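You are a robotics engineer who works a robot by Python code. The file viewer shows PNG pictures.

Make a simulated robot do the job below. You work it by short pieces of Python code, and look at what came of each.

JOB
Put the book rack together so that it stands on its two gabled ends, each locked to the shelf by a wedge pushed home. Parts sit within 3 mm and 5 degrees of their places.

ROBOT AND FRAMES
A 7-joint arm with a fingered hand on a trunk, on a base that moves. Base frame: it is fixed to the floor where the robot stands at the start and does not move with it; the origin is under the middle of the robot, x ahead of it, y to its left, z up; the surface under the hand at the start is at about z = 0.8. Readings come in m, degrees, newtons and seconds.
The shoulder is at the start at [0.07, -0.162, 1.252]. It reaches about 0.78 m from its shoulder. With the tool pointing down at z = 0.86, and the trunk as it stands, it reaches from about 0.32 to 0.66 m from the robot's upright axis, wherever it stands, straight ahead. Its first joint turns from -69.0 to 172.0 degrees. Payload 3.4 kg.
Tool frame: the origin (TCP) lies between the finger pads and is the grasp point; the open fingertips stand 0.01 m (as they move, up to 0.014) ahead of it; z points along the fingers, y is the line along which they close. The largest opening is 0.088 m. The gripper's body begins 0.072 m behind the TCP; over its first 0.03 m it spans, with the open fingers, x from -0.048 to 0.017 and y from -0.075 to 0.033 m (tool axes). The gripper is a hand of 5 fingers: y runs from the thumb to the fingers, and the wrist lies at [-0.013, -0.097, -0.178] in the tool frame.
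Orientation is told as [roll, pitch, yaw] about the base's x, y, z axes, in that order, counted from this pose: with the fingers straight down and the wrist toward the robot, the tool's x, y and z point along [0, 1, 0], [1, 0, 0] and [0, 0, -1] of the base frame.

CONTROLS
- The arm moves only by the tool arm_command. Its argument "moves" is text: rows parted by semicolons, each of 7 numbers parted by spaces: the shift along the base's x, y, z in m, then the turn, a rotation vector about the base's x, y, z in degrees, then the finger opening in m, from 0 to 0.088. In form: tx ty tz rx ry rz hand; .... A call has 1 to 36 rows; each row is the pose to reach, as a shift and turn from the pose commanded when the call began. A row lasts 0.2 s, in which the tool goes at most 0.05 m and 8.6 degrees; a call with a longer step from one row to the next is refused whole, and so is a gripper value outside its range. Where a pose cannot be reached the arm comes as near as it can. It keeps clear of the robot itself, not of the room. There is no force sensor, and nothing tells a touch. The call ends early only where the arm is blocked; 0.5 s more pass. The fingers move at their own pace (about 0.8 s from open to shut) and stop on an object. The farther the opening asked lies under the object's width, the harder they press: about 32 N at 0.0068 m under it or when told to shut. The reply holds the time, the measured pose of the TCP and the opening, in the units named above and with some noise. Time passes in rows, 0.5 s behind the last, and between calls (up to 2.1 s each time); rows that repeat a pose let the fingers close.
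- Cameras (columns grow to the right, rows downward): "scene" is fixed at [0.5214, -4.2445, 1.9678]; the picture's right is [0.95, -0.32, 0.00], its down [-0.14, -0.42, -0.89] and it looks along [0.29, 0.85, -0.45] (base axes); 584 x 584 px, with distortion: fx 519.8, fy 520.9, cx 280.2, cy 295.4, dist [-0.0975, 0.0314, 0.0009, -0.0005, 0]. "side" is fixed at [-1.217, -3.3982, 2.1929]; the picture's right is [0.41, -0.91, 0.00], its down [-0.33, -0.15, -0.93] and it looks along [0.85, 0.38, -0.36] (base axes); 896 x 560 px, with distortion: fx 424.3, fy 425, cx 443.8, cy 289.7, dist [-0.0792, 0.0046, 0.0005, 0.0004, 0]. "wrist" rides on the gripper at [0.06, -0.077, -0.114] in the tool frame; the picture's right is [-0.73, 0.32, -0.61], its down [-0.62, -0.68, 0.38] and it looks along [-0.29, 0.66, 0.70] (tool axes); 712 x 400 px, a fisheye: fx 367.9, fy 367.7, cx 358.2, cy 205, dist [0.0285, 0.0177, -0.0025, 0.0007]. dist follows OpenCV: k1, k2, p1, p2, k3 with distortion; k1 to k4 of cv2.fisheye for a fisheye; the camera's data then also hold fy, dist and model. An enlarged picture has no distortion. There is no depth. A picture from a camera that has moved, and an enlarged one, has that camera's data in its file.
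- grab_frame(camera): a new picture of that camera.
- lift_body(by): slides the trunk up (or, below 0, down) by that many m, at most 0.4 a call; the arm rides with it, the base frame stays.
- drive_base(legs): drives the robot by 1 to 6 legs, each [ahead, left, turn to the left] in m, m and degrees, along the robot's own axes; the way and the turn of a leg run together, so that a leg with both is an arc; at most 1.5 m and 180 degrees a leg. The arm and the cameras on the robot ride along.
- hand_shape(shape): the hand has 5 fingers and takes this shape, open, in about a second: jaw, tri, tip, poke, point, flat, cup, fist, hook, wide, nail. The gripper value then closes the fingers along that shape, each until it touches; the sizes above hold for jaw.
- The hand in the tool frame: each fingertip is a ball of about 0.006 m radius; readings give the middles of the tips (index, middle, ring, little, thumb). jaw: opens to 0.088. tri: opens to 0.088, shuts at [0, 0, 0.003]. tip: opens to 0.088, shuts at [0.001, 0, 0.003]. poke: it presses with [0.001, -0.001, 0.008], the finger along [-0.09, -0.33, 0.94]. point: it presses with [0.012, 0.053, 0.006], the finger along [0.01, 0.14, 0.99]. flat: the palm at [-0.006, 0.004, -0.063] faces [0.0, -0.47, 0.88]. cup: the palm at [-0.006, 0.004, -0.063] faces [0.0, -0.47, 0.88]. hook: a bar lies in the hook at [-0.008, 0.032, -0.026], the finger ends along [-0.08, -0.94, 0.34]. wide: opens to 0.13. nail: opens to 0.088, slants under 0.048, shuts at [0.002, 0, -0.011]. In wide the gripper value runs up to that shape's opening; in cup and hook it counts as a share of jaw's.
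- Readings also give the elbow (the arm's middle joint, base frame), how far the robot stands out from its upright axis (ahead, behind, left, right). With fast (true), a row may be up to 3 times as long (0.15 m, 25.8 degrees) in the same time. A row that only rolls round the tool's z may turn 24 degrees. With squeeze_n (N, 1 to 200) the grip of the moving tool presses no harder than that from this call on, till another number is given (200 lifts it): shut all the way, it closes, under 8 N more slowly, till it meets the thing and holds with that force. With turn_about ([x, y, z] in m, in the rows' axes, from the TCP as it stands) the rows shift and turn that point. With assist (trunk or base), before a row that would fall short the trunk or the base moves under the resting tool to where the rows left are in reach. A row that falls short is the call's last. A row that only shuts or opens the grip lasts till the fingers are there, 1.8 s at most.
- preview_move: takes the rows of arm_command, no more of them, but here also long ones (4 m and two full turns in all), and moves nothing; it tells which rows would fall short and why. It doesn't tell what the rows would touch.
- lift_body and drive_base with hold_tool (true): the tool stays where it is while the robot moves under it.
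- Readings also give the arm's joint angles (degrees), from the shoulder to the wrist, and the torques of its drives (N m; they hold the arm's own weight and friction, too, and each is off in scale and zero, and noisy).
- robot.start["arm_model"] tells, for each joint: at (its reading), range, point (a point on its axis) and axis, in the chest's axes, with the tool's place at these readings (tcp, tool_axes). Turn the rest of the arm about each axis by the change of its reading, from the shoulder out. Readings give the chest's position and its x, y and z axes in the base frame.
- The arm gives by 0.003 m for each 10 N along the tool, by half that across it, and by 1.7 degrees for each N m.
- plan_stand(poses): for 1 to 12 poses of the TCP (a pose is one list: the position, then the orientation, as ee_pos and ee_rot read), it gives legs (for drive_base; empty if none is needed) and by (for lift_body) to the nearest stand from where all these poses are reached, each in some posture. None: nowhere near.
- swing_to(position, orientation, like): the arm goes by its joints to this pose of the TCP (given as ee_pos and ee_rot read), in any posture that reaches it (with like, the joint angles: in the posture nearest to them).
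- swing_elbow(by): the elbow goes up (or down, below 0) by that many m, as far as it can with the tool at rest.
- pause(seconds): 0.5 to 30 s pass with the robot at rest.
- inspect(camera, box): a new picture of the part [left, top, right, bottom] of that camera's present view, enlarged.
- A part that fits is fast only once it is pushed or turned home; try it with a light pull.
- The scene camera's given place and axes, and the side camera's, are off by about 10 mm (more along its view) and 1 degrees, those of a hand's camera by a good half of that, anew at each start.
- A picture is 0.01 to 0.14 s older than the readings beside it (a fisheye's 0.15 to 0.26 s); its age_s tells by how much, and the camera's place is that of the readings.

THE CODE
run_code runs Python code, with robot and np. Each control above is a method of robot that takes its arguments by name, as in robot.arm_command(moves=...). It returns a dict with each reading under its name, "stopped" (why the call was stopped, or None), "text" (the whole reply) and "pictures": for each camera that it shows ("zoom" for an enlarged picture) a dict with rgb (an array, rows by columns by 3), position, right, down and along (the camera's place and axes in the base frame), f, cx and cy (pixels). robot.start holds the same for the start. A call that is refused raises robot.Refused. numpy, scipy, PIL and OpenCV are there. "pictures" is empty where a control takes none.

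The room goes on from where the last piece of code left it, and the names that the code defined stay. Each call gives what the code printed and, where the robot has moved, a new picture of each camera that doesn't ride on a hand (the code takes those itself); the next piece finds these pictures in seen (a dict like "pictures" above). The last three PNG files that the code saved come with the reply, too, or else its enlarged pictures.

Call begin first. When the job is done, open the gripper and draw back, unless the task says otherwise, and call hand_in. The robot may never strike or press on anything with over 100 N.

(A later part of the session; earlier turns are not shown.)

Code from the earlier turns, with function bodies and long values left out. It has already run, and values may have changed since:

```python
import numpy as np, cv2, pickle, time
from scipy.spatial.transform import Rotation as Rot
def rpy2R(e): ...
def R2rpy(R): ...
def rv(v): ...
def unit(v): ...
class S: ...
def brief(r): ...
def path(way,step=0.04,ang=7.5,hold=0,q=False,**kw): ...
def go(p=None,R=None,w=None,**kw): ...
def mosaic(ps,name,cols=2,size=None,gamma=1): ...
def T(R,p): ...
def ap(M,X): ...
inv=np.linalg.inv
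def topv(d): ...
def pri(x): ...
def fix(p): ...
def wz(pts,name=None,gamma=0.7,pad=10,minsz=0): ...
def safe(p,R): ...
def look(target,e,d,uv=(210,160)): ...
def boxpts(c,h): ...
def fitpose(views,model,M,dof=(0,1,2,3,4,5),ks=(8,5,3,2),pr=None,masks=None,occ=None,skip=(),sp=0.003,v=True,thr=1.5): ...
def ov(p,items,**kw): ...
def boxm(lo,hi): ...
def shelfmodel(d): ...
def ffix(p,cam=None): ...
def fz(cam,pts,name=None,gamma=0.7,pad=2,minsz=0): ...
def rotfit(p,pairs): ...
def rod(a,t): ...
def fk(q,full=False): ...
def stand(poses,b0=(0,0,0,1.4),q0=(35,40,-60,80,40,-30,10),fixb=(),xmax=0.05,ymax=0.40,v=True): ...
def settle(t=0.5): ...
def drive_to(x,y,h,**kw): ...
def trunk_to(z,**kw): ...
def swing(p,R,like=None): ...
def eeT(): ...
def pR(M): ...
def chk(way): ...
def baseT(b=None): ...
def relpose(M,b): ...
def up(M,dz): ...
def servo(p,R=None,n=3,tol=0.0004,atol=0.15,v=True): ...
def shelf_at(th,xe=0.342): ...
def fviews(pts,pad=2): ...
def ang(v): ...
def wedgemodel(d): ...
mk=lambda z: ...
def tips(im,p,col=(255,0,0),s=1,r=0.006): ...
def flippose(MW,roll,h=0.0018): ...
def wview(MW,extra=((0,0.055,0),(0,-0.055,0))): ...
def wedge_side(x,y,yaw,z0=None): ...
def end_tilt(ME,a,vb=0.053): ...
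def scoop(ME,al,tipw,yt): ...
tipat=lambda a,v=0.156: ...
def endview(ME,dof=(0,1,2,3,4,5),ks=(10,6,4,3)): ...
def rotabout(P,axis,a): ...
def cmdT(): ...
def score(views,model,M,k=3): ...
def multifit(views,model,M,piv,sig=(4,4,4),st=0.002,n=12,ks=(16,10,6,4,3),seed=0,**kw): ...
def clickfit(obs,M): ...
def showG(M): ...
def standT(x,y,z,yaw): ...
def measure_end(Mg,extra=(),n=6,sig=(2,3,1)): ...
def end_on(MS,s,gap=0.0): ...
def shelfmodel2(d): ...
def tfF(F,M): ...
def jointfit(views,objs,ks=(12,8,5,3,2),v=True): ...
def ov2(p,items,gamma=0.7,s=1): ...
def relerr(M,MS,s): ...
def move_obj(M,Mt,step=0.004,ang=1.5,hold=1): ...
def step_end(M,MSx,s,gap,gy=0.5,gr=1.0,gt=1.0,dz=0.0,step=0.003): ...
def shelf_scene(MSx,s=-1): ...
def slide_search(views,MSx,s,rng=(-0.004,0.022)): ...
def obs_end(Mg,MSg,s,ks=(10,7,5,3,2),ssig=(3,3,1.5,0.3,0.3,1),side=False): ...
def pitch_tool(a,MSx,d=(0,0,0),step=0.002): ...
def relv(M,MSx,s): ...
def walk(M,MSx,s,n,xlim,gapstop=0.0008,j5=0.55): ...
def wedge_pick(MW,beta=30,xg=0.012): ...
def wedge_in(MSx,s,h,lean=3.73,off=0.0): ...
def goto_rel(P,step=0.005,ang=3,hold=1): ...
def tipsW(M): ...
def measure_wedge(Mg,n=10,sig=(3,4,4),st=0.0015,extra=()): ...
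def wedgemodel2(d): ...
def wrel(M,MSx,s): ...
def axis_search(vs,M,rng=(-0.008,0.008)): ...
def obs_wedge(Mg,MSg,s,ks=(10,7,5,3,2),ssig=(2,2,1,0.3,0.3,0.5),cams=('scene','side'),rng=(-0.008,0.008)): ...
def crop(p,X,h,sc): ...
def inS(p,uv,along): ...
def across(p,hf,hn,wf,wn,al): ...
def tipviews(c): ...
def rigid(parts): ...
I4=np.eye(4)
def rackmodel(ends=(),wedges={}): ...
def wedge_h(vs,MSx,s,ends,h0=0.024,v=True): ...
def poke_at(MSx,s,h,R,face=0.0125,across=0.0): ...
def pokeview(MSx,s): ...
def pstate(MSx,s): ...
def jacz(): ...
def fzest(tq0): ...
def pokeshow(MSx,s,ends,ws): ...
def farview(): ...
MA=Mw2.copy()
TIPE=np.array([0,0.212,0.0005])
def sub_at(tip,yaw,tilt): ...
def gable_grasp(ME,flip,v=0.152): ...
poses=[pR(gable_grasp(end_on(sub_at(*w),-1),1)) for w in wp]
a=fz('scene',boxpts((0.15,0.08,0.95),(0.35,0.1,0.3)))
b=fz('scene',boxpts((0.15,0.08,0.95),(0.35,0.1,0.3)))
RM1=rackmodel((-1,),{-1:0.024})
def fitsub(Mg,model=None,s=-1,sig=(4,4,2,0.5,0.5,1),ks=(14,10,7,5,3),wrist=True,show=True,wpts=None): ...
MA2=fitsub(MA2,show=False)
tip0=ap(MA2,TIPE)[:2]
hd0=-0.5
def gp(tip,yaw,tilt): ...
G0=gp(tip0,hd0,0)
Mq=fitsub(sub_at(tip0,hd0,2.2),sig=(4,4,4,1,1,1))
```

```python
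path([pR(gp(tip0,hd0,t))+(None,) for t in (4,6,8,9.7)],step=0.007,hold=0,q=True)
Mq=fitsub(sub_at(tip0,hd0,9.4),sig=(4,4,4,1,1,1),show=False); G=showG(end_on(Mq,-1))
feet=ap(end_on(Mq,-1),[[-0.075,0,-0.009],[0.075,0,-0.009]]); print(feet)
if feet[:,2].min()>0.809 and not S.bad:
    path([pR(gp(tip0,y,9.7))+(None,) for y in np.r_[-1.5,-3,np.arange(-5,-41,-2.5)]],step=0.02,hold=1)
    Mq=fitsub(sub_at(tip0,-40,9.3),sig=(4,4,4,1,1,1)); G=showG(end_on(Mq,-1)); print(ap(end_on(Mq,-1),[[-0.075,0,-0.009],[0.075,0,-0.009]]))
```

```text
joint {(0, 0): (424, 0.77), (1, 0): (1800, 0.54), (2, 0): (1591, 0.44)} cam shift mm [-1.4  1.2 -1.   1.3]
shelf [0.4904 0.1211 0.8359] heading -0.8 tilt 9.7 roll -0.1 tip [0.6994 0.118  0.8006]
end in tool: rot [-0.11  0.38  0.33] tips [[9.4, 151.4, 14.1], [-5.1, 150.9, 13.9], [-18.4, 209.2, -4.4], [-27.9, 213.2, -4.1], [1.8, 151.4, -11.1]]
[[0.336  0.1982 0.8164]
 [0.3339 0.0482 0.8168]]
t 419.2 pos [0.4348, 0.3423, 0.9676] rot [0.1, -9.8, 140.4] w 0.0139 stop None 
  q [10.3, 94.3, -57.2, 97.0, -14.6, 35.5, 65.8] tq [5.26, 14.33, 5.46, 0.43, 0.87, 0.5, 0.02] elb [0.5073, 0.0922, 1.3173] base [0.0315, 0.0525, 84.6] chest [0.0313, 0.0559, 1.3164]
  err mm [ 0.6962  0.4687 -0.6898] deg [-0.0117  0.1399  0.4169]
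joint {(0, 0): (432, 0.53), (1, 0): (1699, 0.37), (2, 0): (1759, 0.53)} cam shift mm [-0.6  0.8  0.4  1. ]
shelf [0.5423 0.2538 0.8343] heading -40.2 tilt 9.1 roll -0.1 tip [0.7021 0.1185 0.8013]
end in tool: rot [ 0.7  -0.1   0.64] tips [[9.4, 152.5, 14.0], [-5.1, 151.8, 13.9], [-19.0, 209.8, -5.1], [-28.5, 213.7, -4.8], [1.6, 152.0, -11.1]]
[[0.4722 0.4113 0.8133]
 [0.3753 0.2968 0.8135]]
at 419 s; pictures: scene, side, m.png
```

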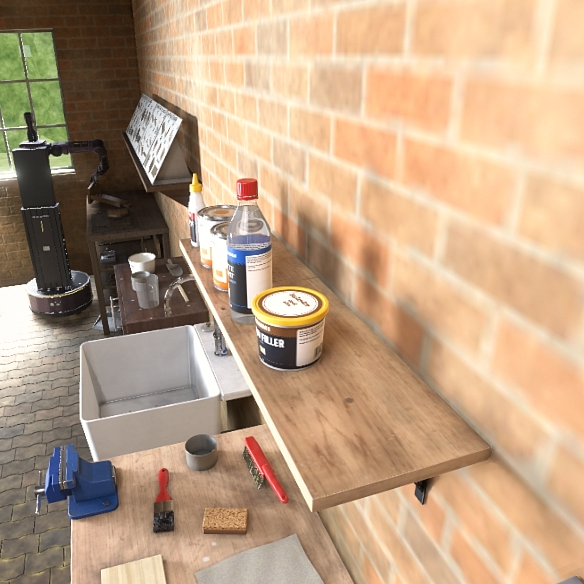

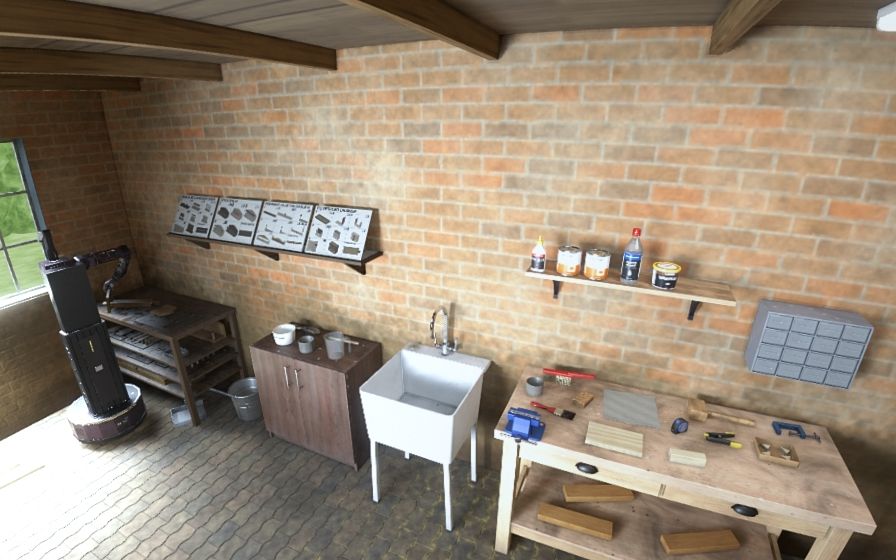

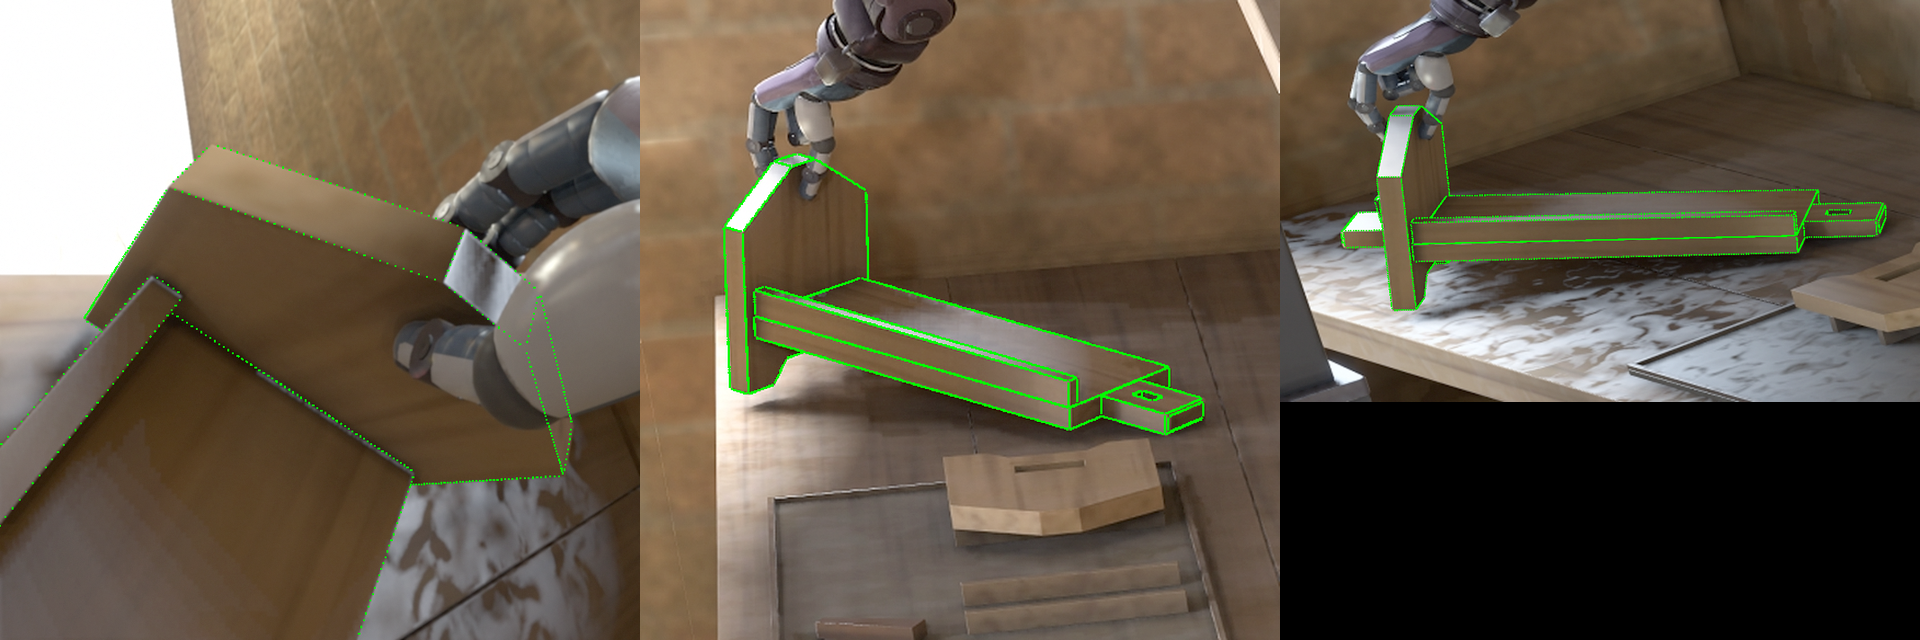

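```python
way=[pR(gp(tip0,y,9.7))+(None,) for y in np.r_[-41,np.arange(-42.5,-79,-2.5),-79.3,-80]]
if chk(way[::3]+way[-1:]):
    path(way,step=0.02,hold=1)
    Mq=fitsub(sub_at(tip0,-80,9.0),sig=(4,4,4,1,1,1)); G=showG(end_on(Mq,-1)); feet=ap(end_on(Mq,-1),[[-0.075,0,-0.009],[0.075,0,-0.009]]); print(feet)
```

```text
every row is in reach
t 424.0 pos [0.6401, 0.4617, 0.9698] rot [0.1, -9.5, 99.9] w 0.0132 stop None 
  q [38.4, 67.9, -50.8, 36.4, -42.9, 49.9, 100.7] tq [8.93, 13.38, 5.32, 0.28, 1.11, -0.12, 0.02] elb [0.4803, 0.1816, 1.2203] base [0.0315, 0.0525, 84.6] chest [0.0325, 0.0575, 1.317]
  err mm [0.3113 0.3267 1.5102] deg [-0.214   0.0626 -0.0833]
joint {(0, 0): (431, 0.45), (1, 0): (1711, 0.49), (2, 0): (1696, 0.56)} cam shift mm [-0.7 -1.7 -0.4  0. ]
shelf [0.6658 0.3252 0.8352] heading -80.2 tilt 9.4 roll 0.1 tip [0.7015 0.1191 0.8009]
end in tool: rot [ 0.06 -0.21  0.09] tips [[7.8, 153.0, 12.9], [-5.4, 152.1, 14.2], [-19.3, 210.2, -4.2], [-28.8, 214.1, -4.0], [1.9, 153.7, -12.0]]
[[0.7133 0.4911 0.8153]
 [0.5655 0.4656 0.8151]]
at 424 s; pictures: scene, side, m.png
```

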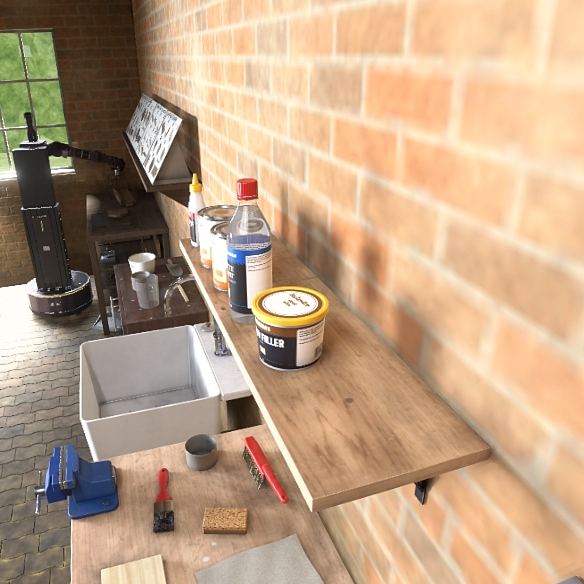

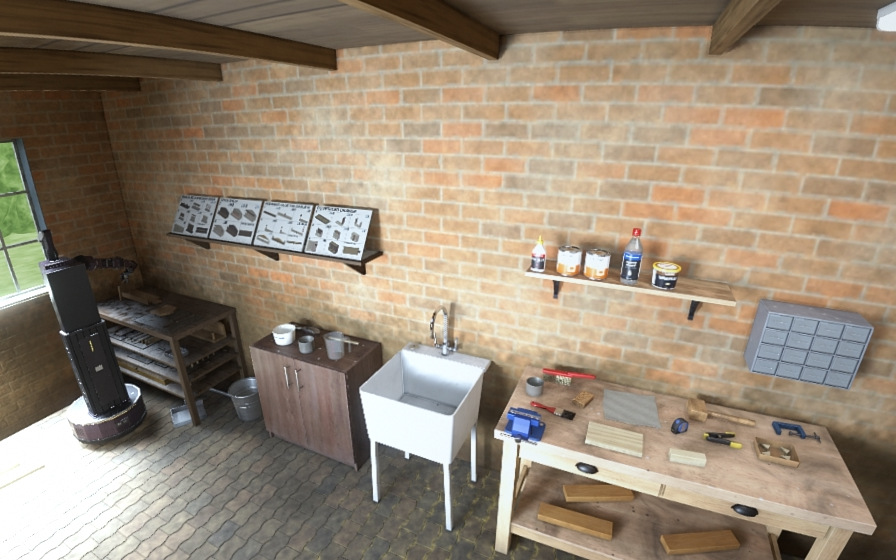

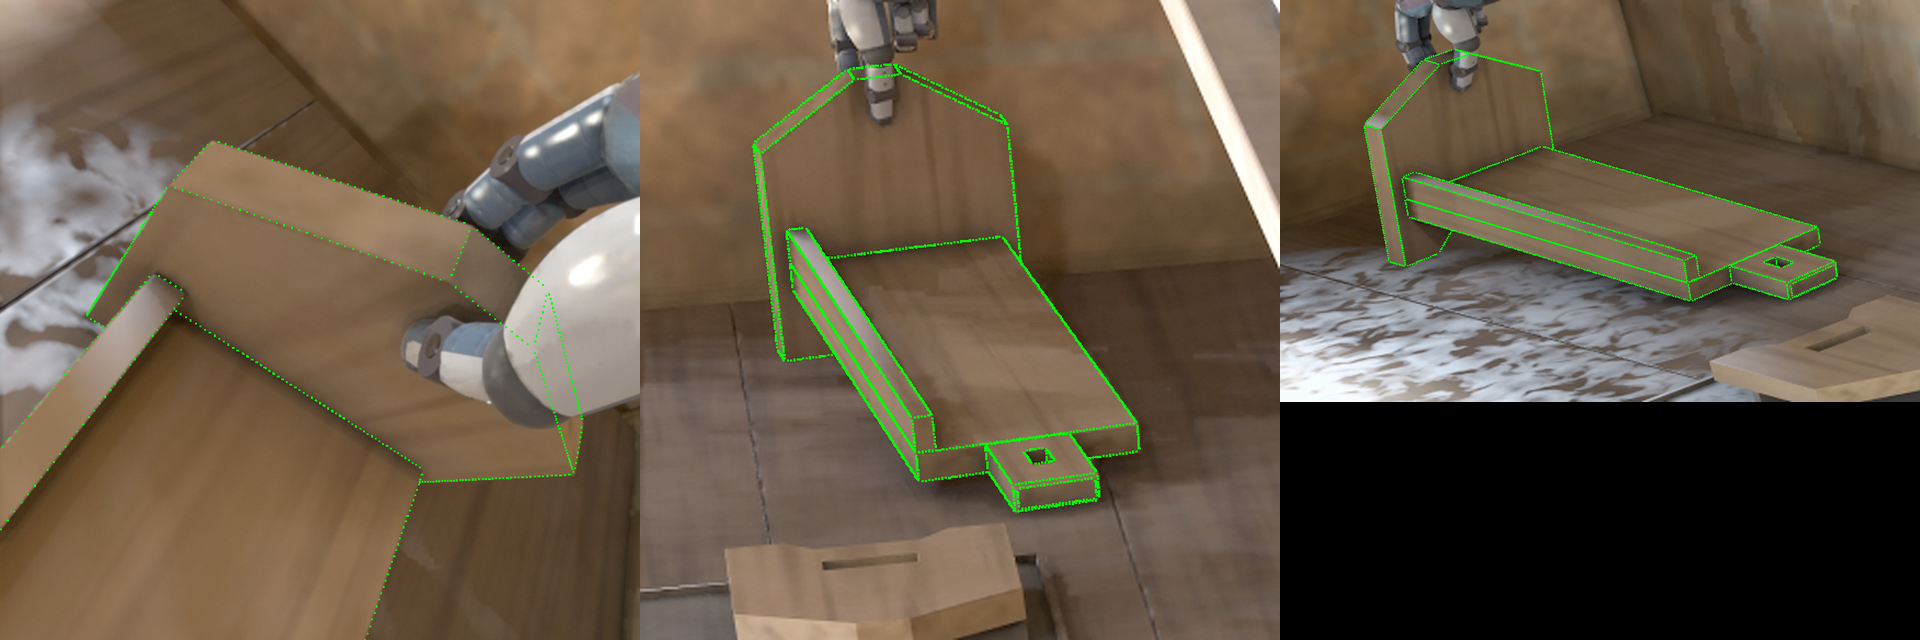

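```python
path([pR(gp(tip0,-80,t))+(None,) for t in (8.8,8.2,7.7,7.2)],step=0.004,hold=1)
for w in (0.013,0.019,0.026,0.05): go(w=w,hold=1,q=True)
go(S.p+[-0.012,-0.015,0.06],step=0.015,hold=1)
MB=fitsub(sub_at(tip0,-80,7.2),sig=(4,4,2,0.5,0.5,1),wpts=ap(sub_at(tip0,-80,7.2),boxpts((0,-0.1,0.03),(0.075,0.07,0.08))))
def tenon_grasp(MSx,flip,yy=0.190,zz=0.013,vert=True):
    a=MSx[:3,0].copy(); a[2]=0; a=unit(a); y=a if flip else -a; z=np.array([0,0,-1.]); R=np.c_[np.cross(y,z),y,z]
    return T(R,ap(MSx,[0,yy,zz]))
for flip in (0,1): P=tenon_grasp(MB,flip); print(P[:3,3],R2rpy(P[:3,:3]))
```

```text
t 425.6 pos [0.6401, 0.4673, 0.956] rot [0.1, -7.4, 100.0] w 0.0132 stop None 
  q [44.1, 62.3, -52.9, 26.3, -47.0, 53.7, 98.7] tq [9.37, 8.85, 3.55, 0.77, 0.95, 0.07, 0.08] elb [0.4723, 0.2087, 1.2088] base [0.0315, 0.0524, 84.6] chest [0.031, 0.0553, 1.3169]
  err mm [ 1.521  -0.9336  3.0396] deg [0.1797 0.1324 0.0127]
t 433.1 pos [0.6268, 0.4525, 1.0128] rot [0.1, -7.3, 100.1] w 0.049 stop None 
  q [37.8, 78.2, -54.1, 54.4, -46.1, 45.0, 113.3] tq [6.51, 10.7, 4.71, -0.5, 0.32, -0.17, 0.04] elb [0.4986, 0.1442, 1.2604] base [0.0315, 0.0525, 84.6] chest [0.0315, 0.0572, 1.3171]
  err mm [ 0.221  -0.7336 -0.1604] deg [0.0812 0.1151 0.1126]
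joint {(0, 0): (808, 0.65), (1, 0): (1686, 0.45), (2, 0): (1669, 0.47)} cam shift mm [-0.7 -1.4 -0.  -0.5]
shelf [0.6663 0.3263 0.8272] heading -80.4 tilt 7.2 roll -0.0 tip [0.7015 0.1189 0.8012]
[0.6981 0.1389 0.8164] [0.     0.     9.6542]
[0.6981 0.1389 0.8164] [   0.        0.     -170.3458]
at 433 s; pictures: scene, side, m.png
```

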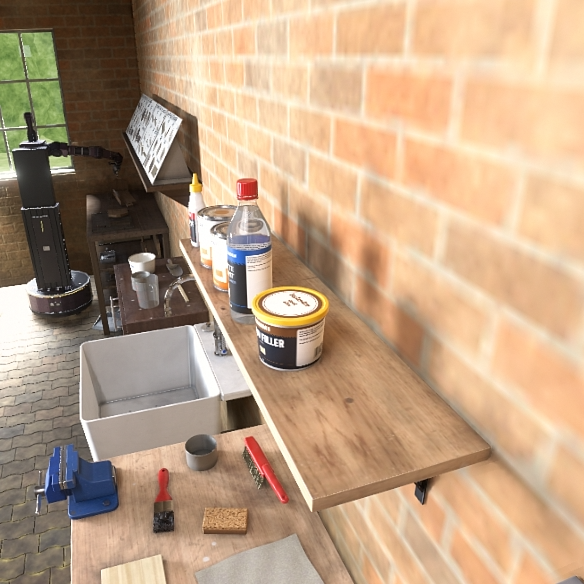

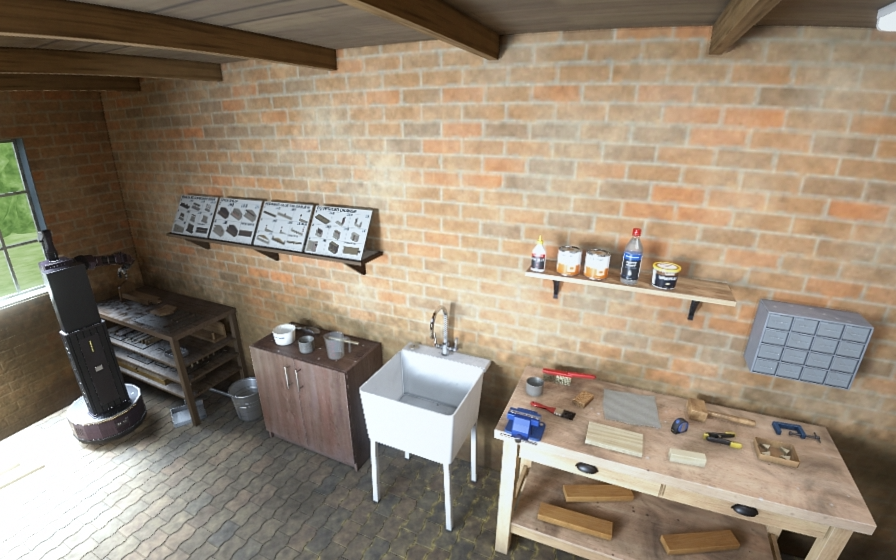

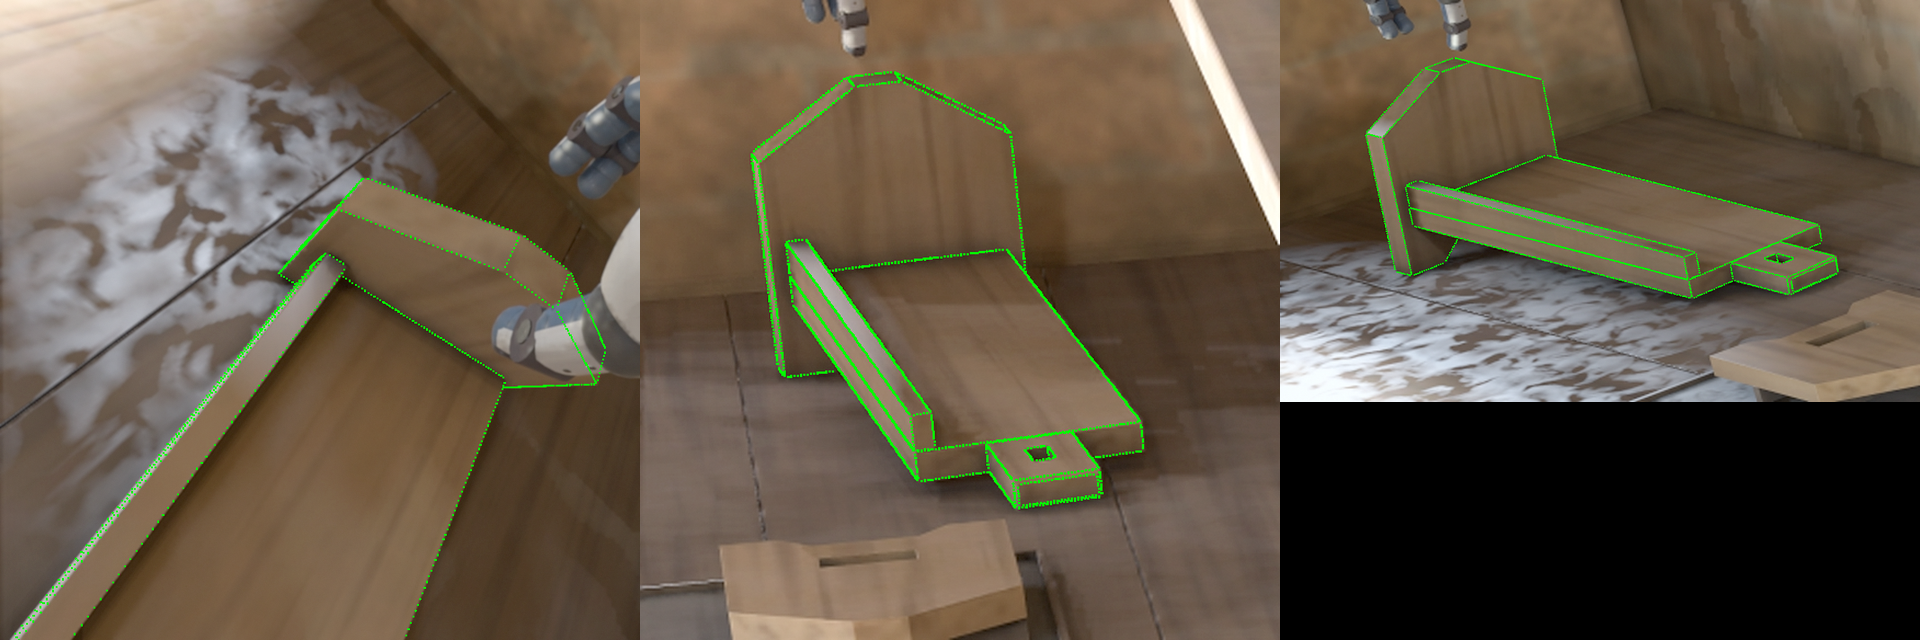

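```python
FOOT=np.array([0,-0.150,0.009-0.0542])
def sub_ft(ft,yaw,tilt):
    R=rv([0,0,yaw-90])@rv([-tilt,0,0]); return T(R,np.array([ft[0],ft[1],0.801])-R@FOOT)
ft0=ap(MB,FOOT); print(ft0)
def rail_grasp(MSx,flip,yy=0.125):
    a=MSx[:3,0].copy(); y=a if flip else -a; z=-MSx[:3,2]; R=np.c_[np.cross(y,z),y,z]
    return T(R,ap(MSx,[0.059,yy,0.032]))
wp=[(ft0[:2],-80.4,7.2),((0.635,0.455),-85,6.3),((0.635,0.455),-110,6.3),((0.635,0.455),-135,6.3),((0.635,0.455),-160,6.3),((0.63,0.455),-180,6.3),((0.63,0.455),-180,9.4)]
for name,fn in (('tenon',tenon_grasp),('rail',rail_grasp)):
  for flip in (0,1):
    poses=[pR(fn(sub_ft(*w),flip)) for w in wp]
    print(name,[ (np.round(p,3).tolist(),np.round(R2rpy(R)[2])) for p,R in poses])
    b0,q0=((0.03,0.1,80,1.2),(30,80,-70,90,-30,40,60)) if flip else ((0.0,0.35,-30,1.35),(20,40,-30,80,-20,-40,60))
    stand(poses,b0,q0)
```

```text
[0.6403 0.4786 0.8011]
tenon [([0.698, 0.139, 0.816], np.float64(10.0)), ([0.665, 0.112, 0.822], np.float64(5.0)), ([0.517, 0.131, 0.822], np.float64(-20.0)), ([0.392, 0.212, 0.822], np.float64(-45.0)), ([0.311, 0.337, 0.822], np.float64(-70.0)), ([0.286, 0.455, 0.822], np.float64(-90.0)), ([0.285, 0.455, 0.803], np.float64(-90.0))]
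base [ 0.051  0.162 74.278  1.416] cost 43.24 margin [ 28.  24. 105.  20. 134. -24.  -9.]
[[  -8.   48.  -28.   22.    3.    2.  102.]
 [ -27.   46.   -5.   46.    0.  -12.   98.]
 [ -38.   22.   14.   84.  -14.  -52.  105.]
 [ -28.    8.    4.   93.  -24.  -84.  124.]
 [  -5.    2.   -7.   77.  -16. -105.  152.]
 [  25.    1.  -22.   39.   11.  -99.  179.]
 [  32.    2.  -42.   23.   30.  -87.  181.]]
tenon [([0.698, 0.139, 0.816], np.float64(-170.0)), ([0.665, 0.112, 0.822], np.float64(-175.0)), ([0.517, 0.131, 0.822], np.float64(160.0)), ([0.392, 0.212, 0.822], np.float64(135.0)), ([0.311, 0.337, 0.822], np.float64(110.0)), ([0.286, 0.455, 0.822], np.float64(90.0)), ([0.285, 0.455, 0.803], np.float64(90.0))]
base [ 0.054  0.119 77.754  1.138] cost 50.07 margin [ 85.  31.  45.  -4. 123. -22.  99.]
[[  49.   80. -102.   21.  -41.  103.   -1.]
 [  27.   94.  -84.   48.  -35.   90.    8.]
 [  19.  114.  -92.   98.  -12.   53.   24.]
 [  24.  116.  -92.  134.   -0.   13.   38.]
 [  35.   93.  -84.  148.   14.  -36.   55.]
 [  55.   66.  -87.  139.   23.  -67.   72.]
 [  51.   65.  -87.  136.   19.  -65.   73.]]
rail [([0.629, 0.19, 0.843], np.float64(10.0)), ([0.601, 0.169, 0.848], np.float64(5.0)), ([0.483, 0.21, 0.848], np.float64(-20.0)), ([0.394, 0.297, 0.848], np.float64(-45.0)), ([0.35, 0.414, 0.848], np.float64(-70.0)), ([0.348, 0.514, 0.848], np.float64(-90.0)), ([0.346, 0.514, 0.832], np.float64(-90.0))]
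base [ 0.046  0.4   44.29   1.431] cost 36.4 margin [ 28.  11. 115.  30. 125. -19.  14.]
[[  -2.   50.  -32.   32.  -11.   15.   97.]
 [ -18.   52.  -20.   48.  -10.    4.   97.]
 [ -38.   32.    4.   85.  -16.  -34.   99.]
 [ -34.   12.   -0.   98.  -31.  -65.  112.]
 [ -18.   -3.   -8.   90.  -39.  -90.  130.]
 [   2.  -12.   -7.   68.  -37. -100.  150.]
 [   3.   -9.  -14.   63.  -32.  -98.  158.]]
rail [([0.629, 0.19, 0.843], np.float64(-170.0)), ([0.601, 0.169, 0.848], np.float64(-175.0)), ([0.483, 0.21, 0.848], np.float64(160.0)), ([0.394, 0.297, 0.848], np.float64(135.0)), ([0.35, 0.414, 0.848], np.float64(110.0)), ([0.348, 0.514, 0.848], np.float64(90.0)), ([0.346, 0.514, 0.832], np.float64(90.0))]
base [ 0.051  0.101 80.915  1.243] cost 10.79 margin [ 83.  47.  55.  20. 135.  -3. 112.]
[[ 32.  81. -92.  40. -29.  84.   4.]
 [ 19.  90. -85.  59. -24.  73.   8.]
 [ 17. 100. -87.  99.  -7.  37.  23.]
 [ 27.  95. -89. 121.   3.   0.  37.]
 [ 36.  78. -83. 124.  14. -34.  52.]
 [ 44.  61. -78. 112.  21. -53.  60.]
 [ 41.  59. -77. 110.  17. -56.  60.]]
at 433 s; pictures: none, as the robot has not moved
```

```python
def rail_grasp(MSx,flip=1,yy=0.125,lean=12):
    R=MSx[:3,:3]@rv([0,-lean,0])@np.array([[0,1,0],[1,0,0],[0,0,-1.]])
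    return T(R,ap(MSx,[0.059,yy,0.0335]))
for l in (12,-12): P=rail_grasp(MB,lean=l); print(l,P[:3,3],R2rpy(P[:3,:3]),'wrist',ap(P,[-0.013,-0.097,-0.178]))
wp=[(ft0[:2],-80.4,7.2),((0.637,0.43),-88,6.3),((0.637,0.43),-110,6.3),((0.635,0.43),-135,6.3),((0.635,0.43),-160,6.3),((0.63,0.43),-180,6.3),((0.63,0.43),-180,9.4)]
poses=[pR(rail_grasp(sub_ft(*w))) for w in wp]
b,Q=stand(poses,(0.0315,0.0525,84.6,1.317),(30,80,-70,90,-30,40,60),fixb=(0,1,2))
b,Q=stand(poses,(0.0315,0.0525,84.6,1.317),(30,80,-70,90,-30,40,60),fixb=(0,1,2,3))
```

```text
12 [0.6296 0.1901 0.8449] [  -7.3381  -11.9383 -168.8241] wrist [0.7608 0.2059 0.9992]
-12 [0.6296 0.1901 0.8449] [  -7.3362   11.8708 -171.8671] wrist [0.6887 0.1886 1.0392]
base [ 0.033  0.053 84.6    1.125] cost 45.51 margin [ 93.  32.  39.  10. 131. -34. 109.]
[[  60.   81. -108.   24.  -33.  115.    7.]
 [  35.   99.  -89.   54.  -24.   99.   15.]
 [  27.  114.  -89.   95.   -5.   64.   28.]
 [  36.  115.  -89.  124.    5.   23.   43.]
 [  37.   98.  -74.  134.   13.  -21.   60.]
 [  50.   77.  -73.  125.   22.  -51.   63.]
 [  43.   74.  -68.  125.   18.  -54.   62.]]
base [ 0.037  0.053 84.6    1.314] cost 249.21 margin [ 33.  68.  67.  11. 132. -16. 105.]
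[[ 24.  64. -80.  13. -32.  97.   0.]
 [ 11.  67. -74.  20. -24.  95.   3.]
 [-15.  79. -55.  64.  -3.  62.  17.]
 [-33.  78. -31.  96.  15.  24.  19.]
 [-15.  62. -31. 104.   2. -13.  43.]
 [ 10.  52. -45.  97.  -2. -35.  58.]
 [ 15.  52. -55.  94. -10. -37.  67.]]
at 433 s; pictures: none, as the robot has not moved
```

```python
def rg(M): return rail_grasp(M,lean=-12)
poses=[pR(rg(sub_ft(*w))) for w in wp]
b,Q=stand(poses,(0.0315,0.0525,84.6,1.317),(30,80,-70,90,-30,40,60),fixb=(0,1,2))
b2,Q2=stand(poses,(0.04,0.10,84.6,1.25),(30,80,-70,90,-30,40,60))
for q in Q:
    pp,RR,pts,_=fk(q,True); print('   elbow',np.round(ap(baseT(b),pts[3]),2),'wrist',np.round(ap(baseT(b),pts[5]),2))
```

```text
base [ 0.032  0.053 84.6    1.314] cost 6.37 margin [ 79.  56.  40.  27. 127.  10. 123.]
[[  24.   71.  -88.   29.  -25.   71.    3.]
 [  13.   84.  -87.   59.  -15.   53.    7.]
 [  22.   91.  -95.   92.  -10.   22.   26.]
 [  42.   84. -107.  110.   21.  -11.   23.]
 [  41.   69.  -90.  106.   29.  -35.   42.]
 [  45.   55.  -81.   90.   37.  -47.   48.]
 [  42.   52.  -79.   88.   32.  -50.   49.]]
base [ 0.05   0.075 84.39   1.318] cost 3.59 margin [ 69.  55.  65.  30. 132.  17. 118.]
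[[ 15.  77. -81.  43. -25.  64.   4.]
 [  3.  87. -82.  66. -11.  47.   3.]
 [  3.  92. -81.  96.   2.  18.  14.]
 [ 13.  84. -79. 114.  13. -14.  28.]
 [ 27.  69. -76. 111.  24. -40.  42.]
 [ 38.  55. -75.  95.  32. -52.  50.]
 [ 39.  52. -78.  93.  27. -53.  54.]]
   elbow [0.48 0.13 1.2 ] wrist [0.69 0.19 1.04]
   elbow [0.5  0.09 1.26] wrist [0.65 0.14 1.04]
   elbow [0.51 0.08 1.29] wrist [0.54 0.16 1.04]
   elbow [0.5  0.11 1.27] wrist [0.43 0.22 1.04]
   elbow [0.48 0.17 1.21] wrist [0.36 0.33 1.04]
   elbow [0.45 0.23 1.18] wrist [0.34 0.43 1.04]
   elbow [0.44 0.23 1.16] wrist [0.33 0.43 1.03]
at 433 s; pictures: none, as the robot has not moved
```

```python
P=rg(MB)
way=[([0.60,0.36,1.02],rpy2R([0,0,130]),0.04),(P[:3,3]+[0,0.02,0.10],P[:3,:3],0.04),(P[:3,3]+[0,0,0.03],None,0.04)]
if chk(way+[pR(p_) if False else p_ for p_ in poses]):
    path(way,step=0.02,ang=5,hold=1)
    MB=fitsub(MB,sig=(4,4,2,0.5,0.5,1),wpts=ap(MB,boxpts((0,0.15,0.02),(0.07,0.07,0.02))))
    print(np.round(ap(inv(MB)@eeT(),S.last['fingertips'])*1000,1))
```

```text
would fall short: row 10 (row 10: joint 5, 7 at its end (1 is at the shoulder); short by 0.014 m and 3.0 degrees; another posture of the arm reaches the last pose; with assist the robot looks for a place from which the rows are in reach)
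at 433 s; pictures: scene, side
```

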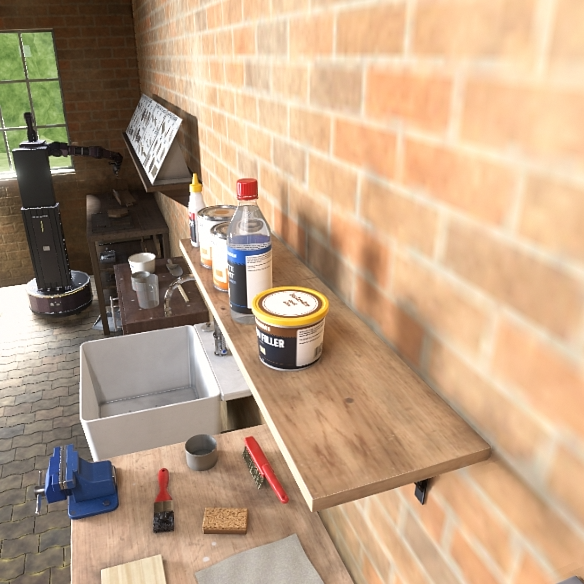

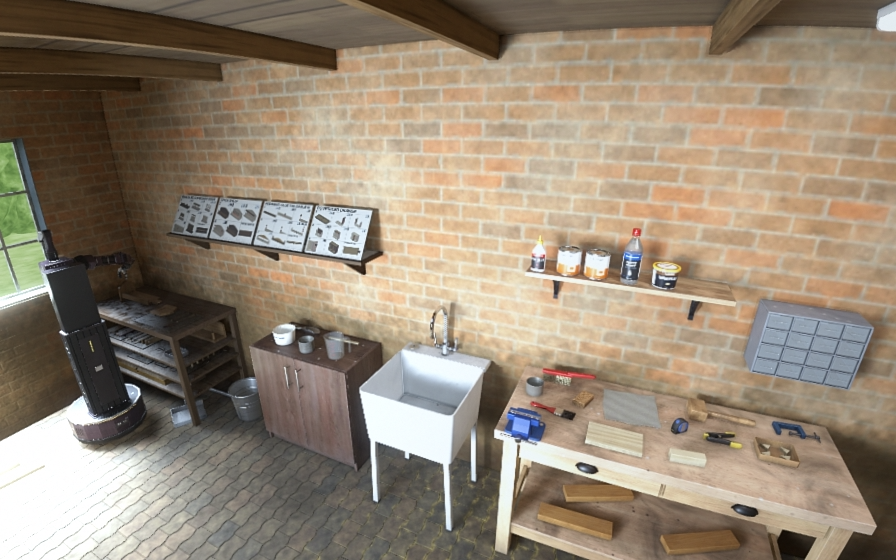

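```python
if chk(way+[poses[0]]):
    path(way,step=0.02,ang=5,hold=1)
    MB=fitsub(MB,sig=(4,4,2,0.5,0.5,1),wpts=ap(MB,boxpts((0,0.15,0.02),(0.07,0.07,0.02))))
    print(np.round(ap(inv(MB)@eeT(),S.last['fingertips'])*1000,1))
    chk(poses)
```

```text
every row is in reach
t 438.3 pos [0.6284, 0.1879, 0.8746] rot [-7.4, 11.9, -171.7] w 0.04 stop None 
  q [11.4, 78.5, -65.7, 41.9, -36.3, 70.0, 9.4] tq [2.18, 14.64, 1.76, -2.32, 0.08, 0.21, 0.0] elb [0.4936, 0.1088, 1.2335] base [0.0315, 0.0525, 84.6] chest [0.0323, 0.0545, 1.3174]
  err mm [-1.2005 -2.1527 -0.2885] deg [ 0.0659 -0.0199  0.1802]
joint {(0, 0): (441, 0.75), (1, 0): (1590, 0.47), (2, 0): (1653, 0.5)} cam shift mm [-5.2  0.3 -5.2  2.9]
shelf [0.6677 0.3239 0.8225] heading -80.4 tilt 7.1 roll -0.0 tip [0.703  0.1164 0.7967]
[[ 86.1 127.1  58.3]
 [ 86.5 113.2  59.7]
 [ 65.3  98.8 114.5]
 [ 65.9  89.2 119.4]
 [ 34.5 119.6  70.1]]
would fall short: row 7 (row 7: joint 5, 7 at its end (1 is at the shoulder); short by 0.014 m and 3.0 degrees; another posture of the arm reaches the last pose; with assist the robot looks for a place from which the rows are in reach)
at 438 s; pictures: scene, side, m.png
```

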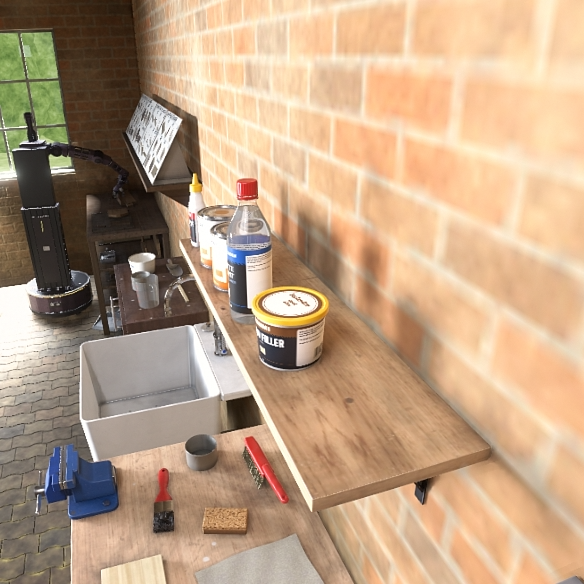

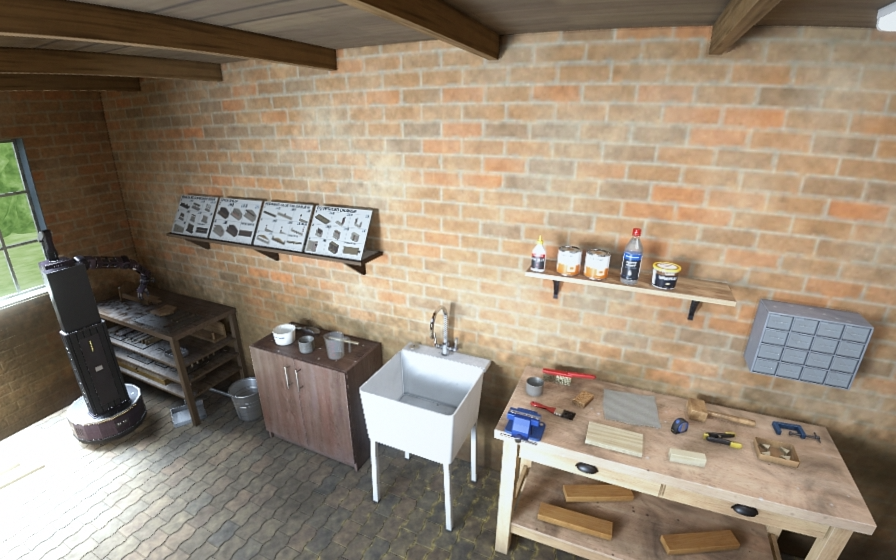

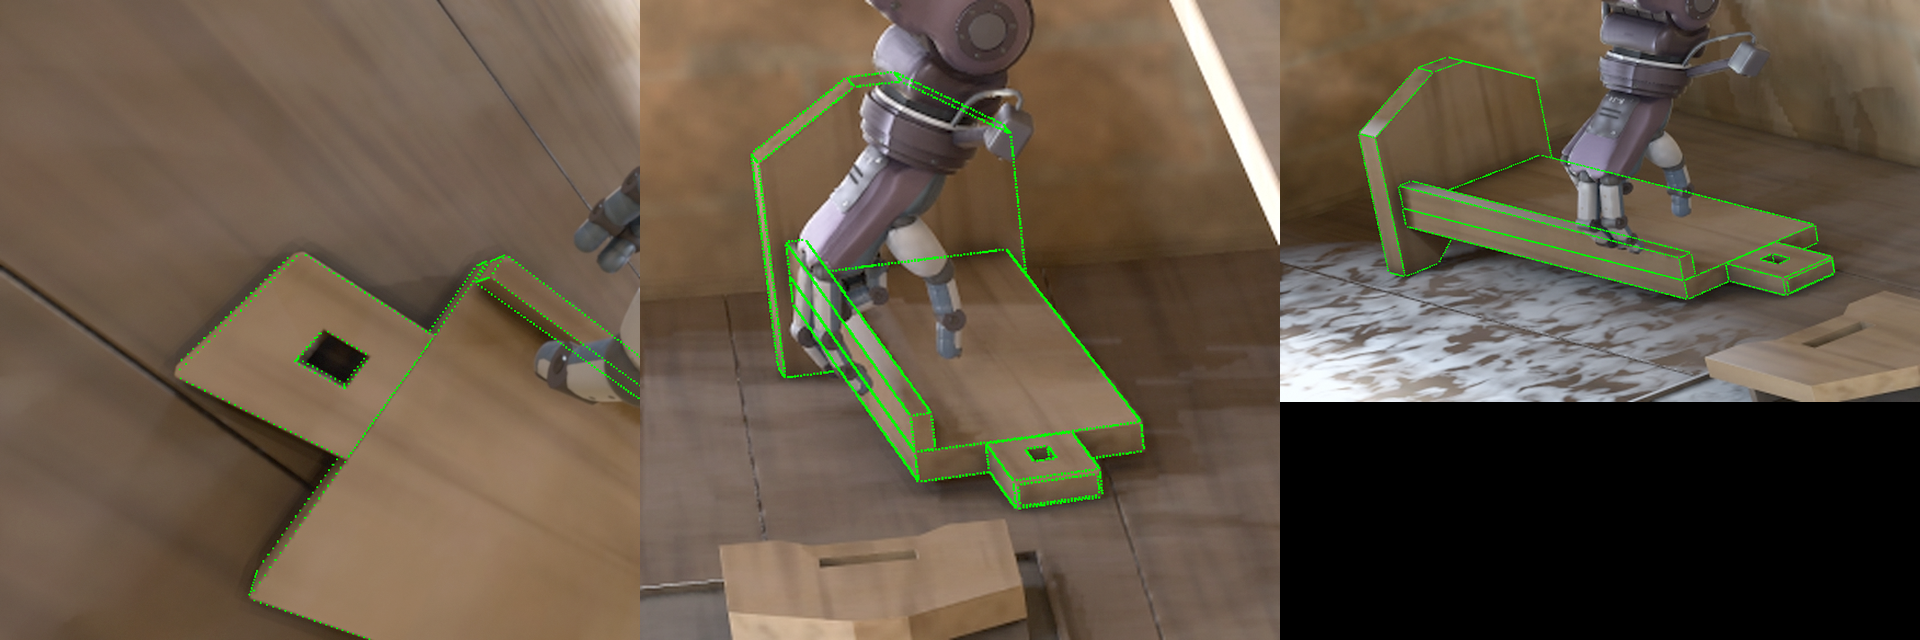

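```python
P=rg(MB)@I4; P[:3,3]-=MB[:3,2]*0.002
goto_rel(P,step=0.008)
print(np.round(ap(inv(MB)@eeT(),S.last['fingertips'])*1000,1))
go(w=0.02,hold=1,q=True); go(w=0.0,hold=2,squeeze_n=18)
print(np.round(ap(inv(MB)@eeT(),S.last['fingertips'])*1000,1))
GR=inv(sub_ft(ft0[:2],-80.4,7.2))@cmdT()
go(*pR(sub_ft(ft0[:2],-80.4,6.3)@GR),step=0.002,hold=1)
Mq=fitsub(eeT()@inv(inv(MB)@P),sig=(4,4,3,1,1,1),wpts=ap(MB,boxpts((0,0.15,0.02),(0.07,0.07,0.02))))
print(np.round(ap(inv(Mq)@eeT(),S.last['fingertips'])*1000,1))
```

```text
[[ 82.  130.8  23. ]
 [ 82.3 116.9  24.4]
 [ 61.1 102.4  79.3]
 [ 61.7  92.9  84.2]
 [ 30.3 123.2  34.8]]
t 443.6 pos [0.6345, 0.1894, 0.839] rot [-7.5, 11.8, -172.2] w 0.0103 stop None 
  q [21.4, 62.7, -71.7, 11.6, -38.1, 80.9, 0.1] tq [3.33, 12.93, 0.95, -2.7, 0.04, 0.48, 0.02] elb [0.4625, 0.149, 1.1627] base [0.0315, 0.0525, 84.6] chest [0.0308, 0.0547, 1.3155]
  err mm [ 2.3223 -0.6161  0.4396] deg [ 0.2788  0.1119 -0.109 ]
[[ 65.5 132.3  27.8]
 [ 67.1 117.3  26.7]
 [ 60.5 103.   85.7]
 [ 60.9  94.4  89.6]
 [ 47.4 124.5  31.1]]
t 444.9 pos [0.6304, 0.1911, 0.8434] rot [-5.9, 11.7, -171.8] w 0.0102 stop None 
  q [20.0, 68.4, -73.7, 24.3, -36.7, 75.5, 5.3] tq [3.65, 14.26, 1.21, -3.07, 0.04, 0.52, 0.03] elb [0.476, 0.1327, 1.1864] base [0.0315, 0.0525, 84.6] chest [0.031, 0.0548, 1.3157]
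  err mm [-1.6735  0.4678  0.3959] deg [-0.3989  0.1414 -0.0377]
joint {(0, 0): (391, 0.71), (1, 0): (1587, 0.45), (2, 0): (1608, 0.44)} cam shift mm [-1.2 -1.2 -0.9 -0.3]
shelf [0.6666 0.3267 0.8292] heading -80.3 tilt 6.2 roll -0.1 tip [0.7023 0.119  0.8068]
[[ 70.3 133.8  23. ]
 [ 70.5 118.7  22.3]
 [ 66.9 104.   82.3]
 [ 66.   93.3  86.5]
 [ 50.8 125.8  26.8]]
at 445 s; pictures: scene, side, m.png
```

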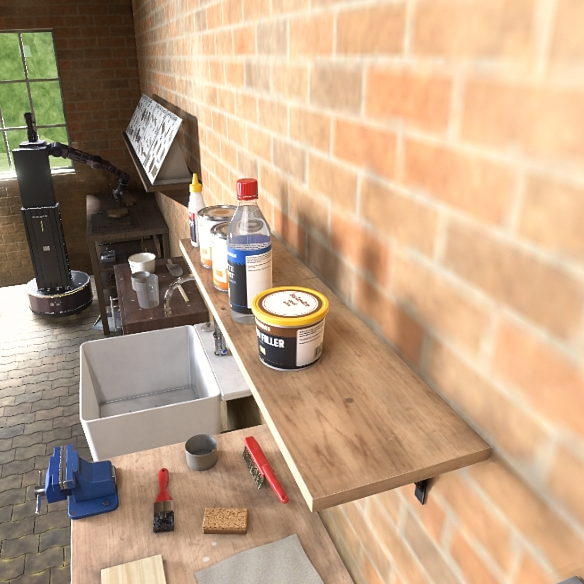

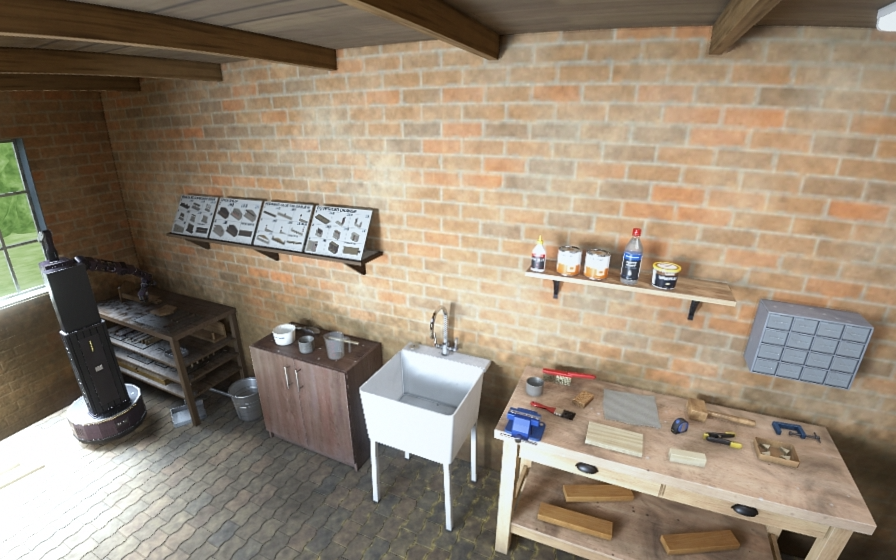

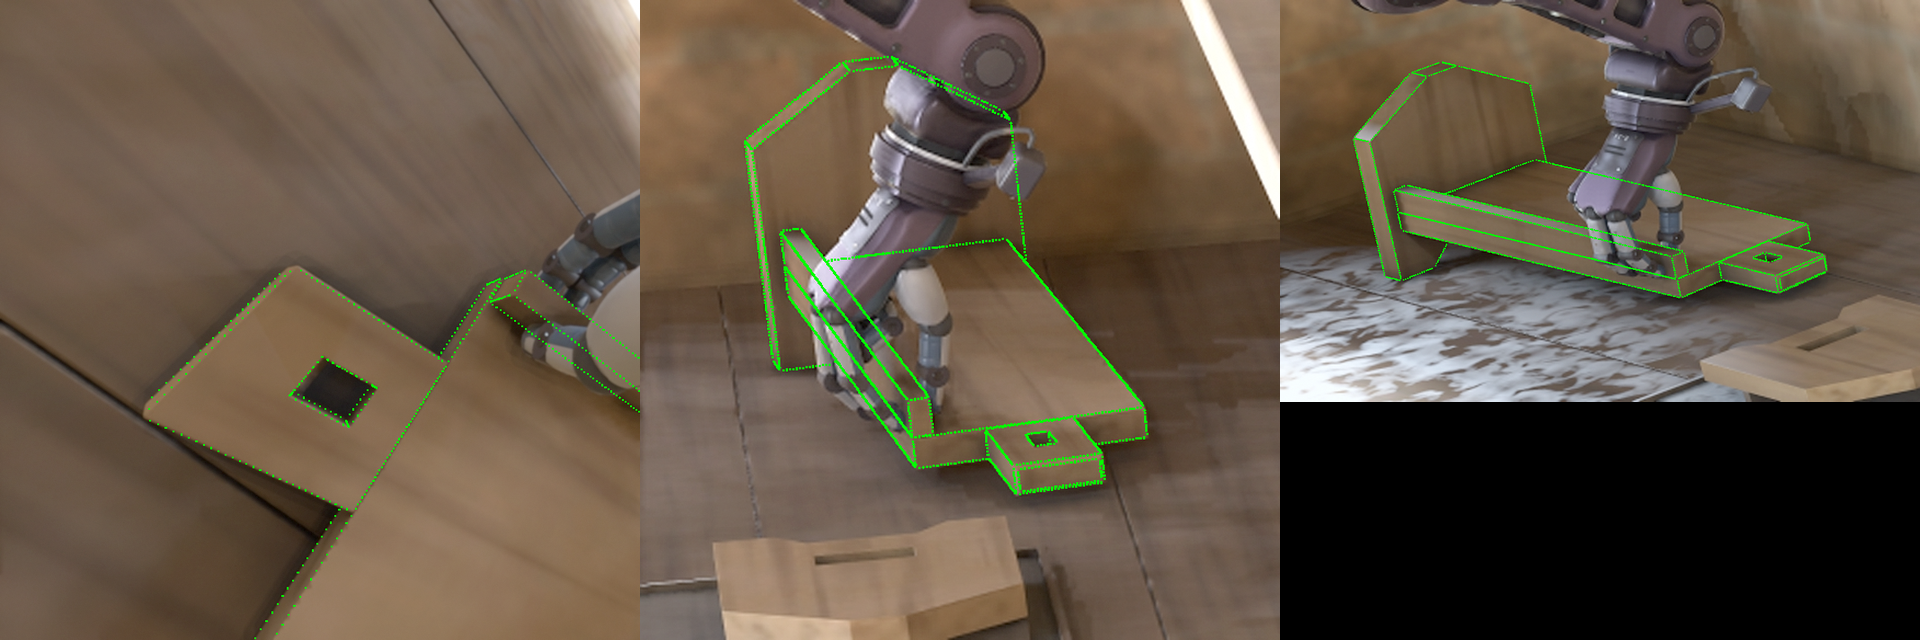

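```python
def arc(w0,w1,n):
    out=[]
    for t in np.linspace(0,1,n+1)[1:]:
        ft=np.array(w0[0])*(1-t)+np.array(w1[0])*t; out.append(pR(sub_ft(ft,w0[1]*(1-t)+w1[1]*t,w0[2]*(1-t)+w1[2]*t)@GR)+(None,))
    return out
w0=(ft0[:2],-80.4,6.3); w1=((0.637,0.455),-90,6.3); w2=((0.632,0.432),-100,6.3); w3=((0.632,0.432),-115,6.3)
way=arc(w0,w1,8)+arc(w1,w2,7)+arc(w2,w3,8)
if chk(way[::3]+way[-1:]):
    path(way,step=0.02,hold=1)
    def fitB(Mg,**kw):
        M=fitsub(Mg,sig=(4,4,3,1,1,2),ks=(20,14,10,7,5,3),wpts=ap(Mg,boxpts((0,0.15,0.02),(0.07,0.07,0.02))),**kw); print('foot',ap(M,FOOT)); print(np.round(ap(inv(M)@eeT(),S.last['fingertips'])*1000,1)[[0,1,4]].tolist()); return M
    Mq=fitB(sub_ft(*w3))
```

```text
every row is in reach
t 450.8 pos [0.4594, 0.2002, 0.842] rot [-6.0, 11.9, 153.5] w 0.0099 stop None 
  q [1.7, 90.0, -73.3, 97.4, -15.2, 14.5, 37.1] tq [3.4, 13.35, 3.45, -0.41, 0.09, -0.12, -0.01] elb [0.5034, 0.086, 1.2881] base [0.0315, 0.0525, 84.6] chest [0.0303, 0.0546, 1.3141]
  err mm [-2.2696  0.5613 -1.0041] deg [-0.2492  0.1204 -0.1177]
joint {(0, 0): (364, 0.55), (1, 0): (1572, 0.35), (2, 0): (1571, 0.52)} cam shift mm [-0.7 -0.9  0.3  1.3]
shelf [0.5657 0.2936 0.8297] heading 246.0 tilt 6.4 roll -0.1 tip [0.4801 0.1011 0.8066]
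foot [0.6282 0.4345 0.8015]
[[70.1, 133.4, 22.6], [70.2, 118.1, 21.8], [51.5, 125.3, 26.6]]
at 451 s; pictures: scene, side, m.png
```

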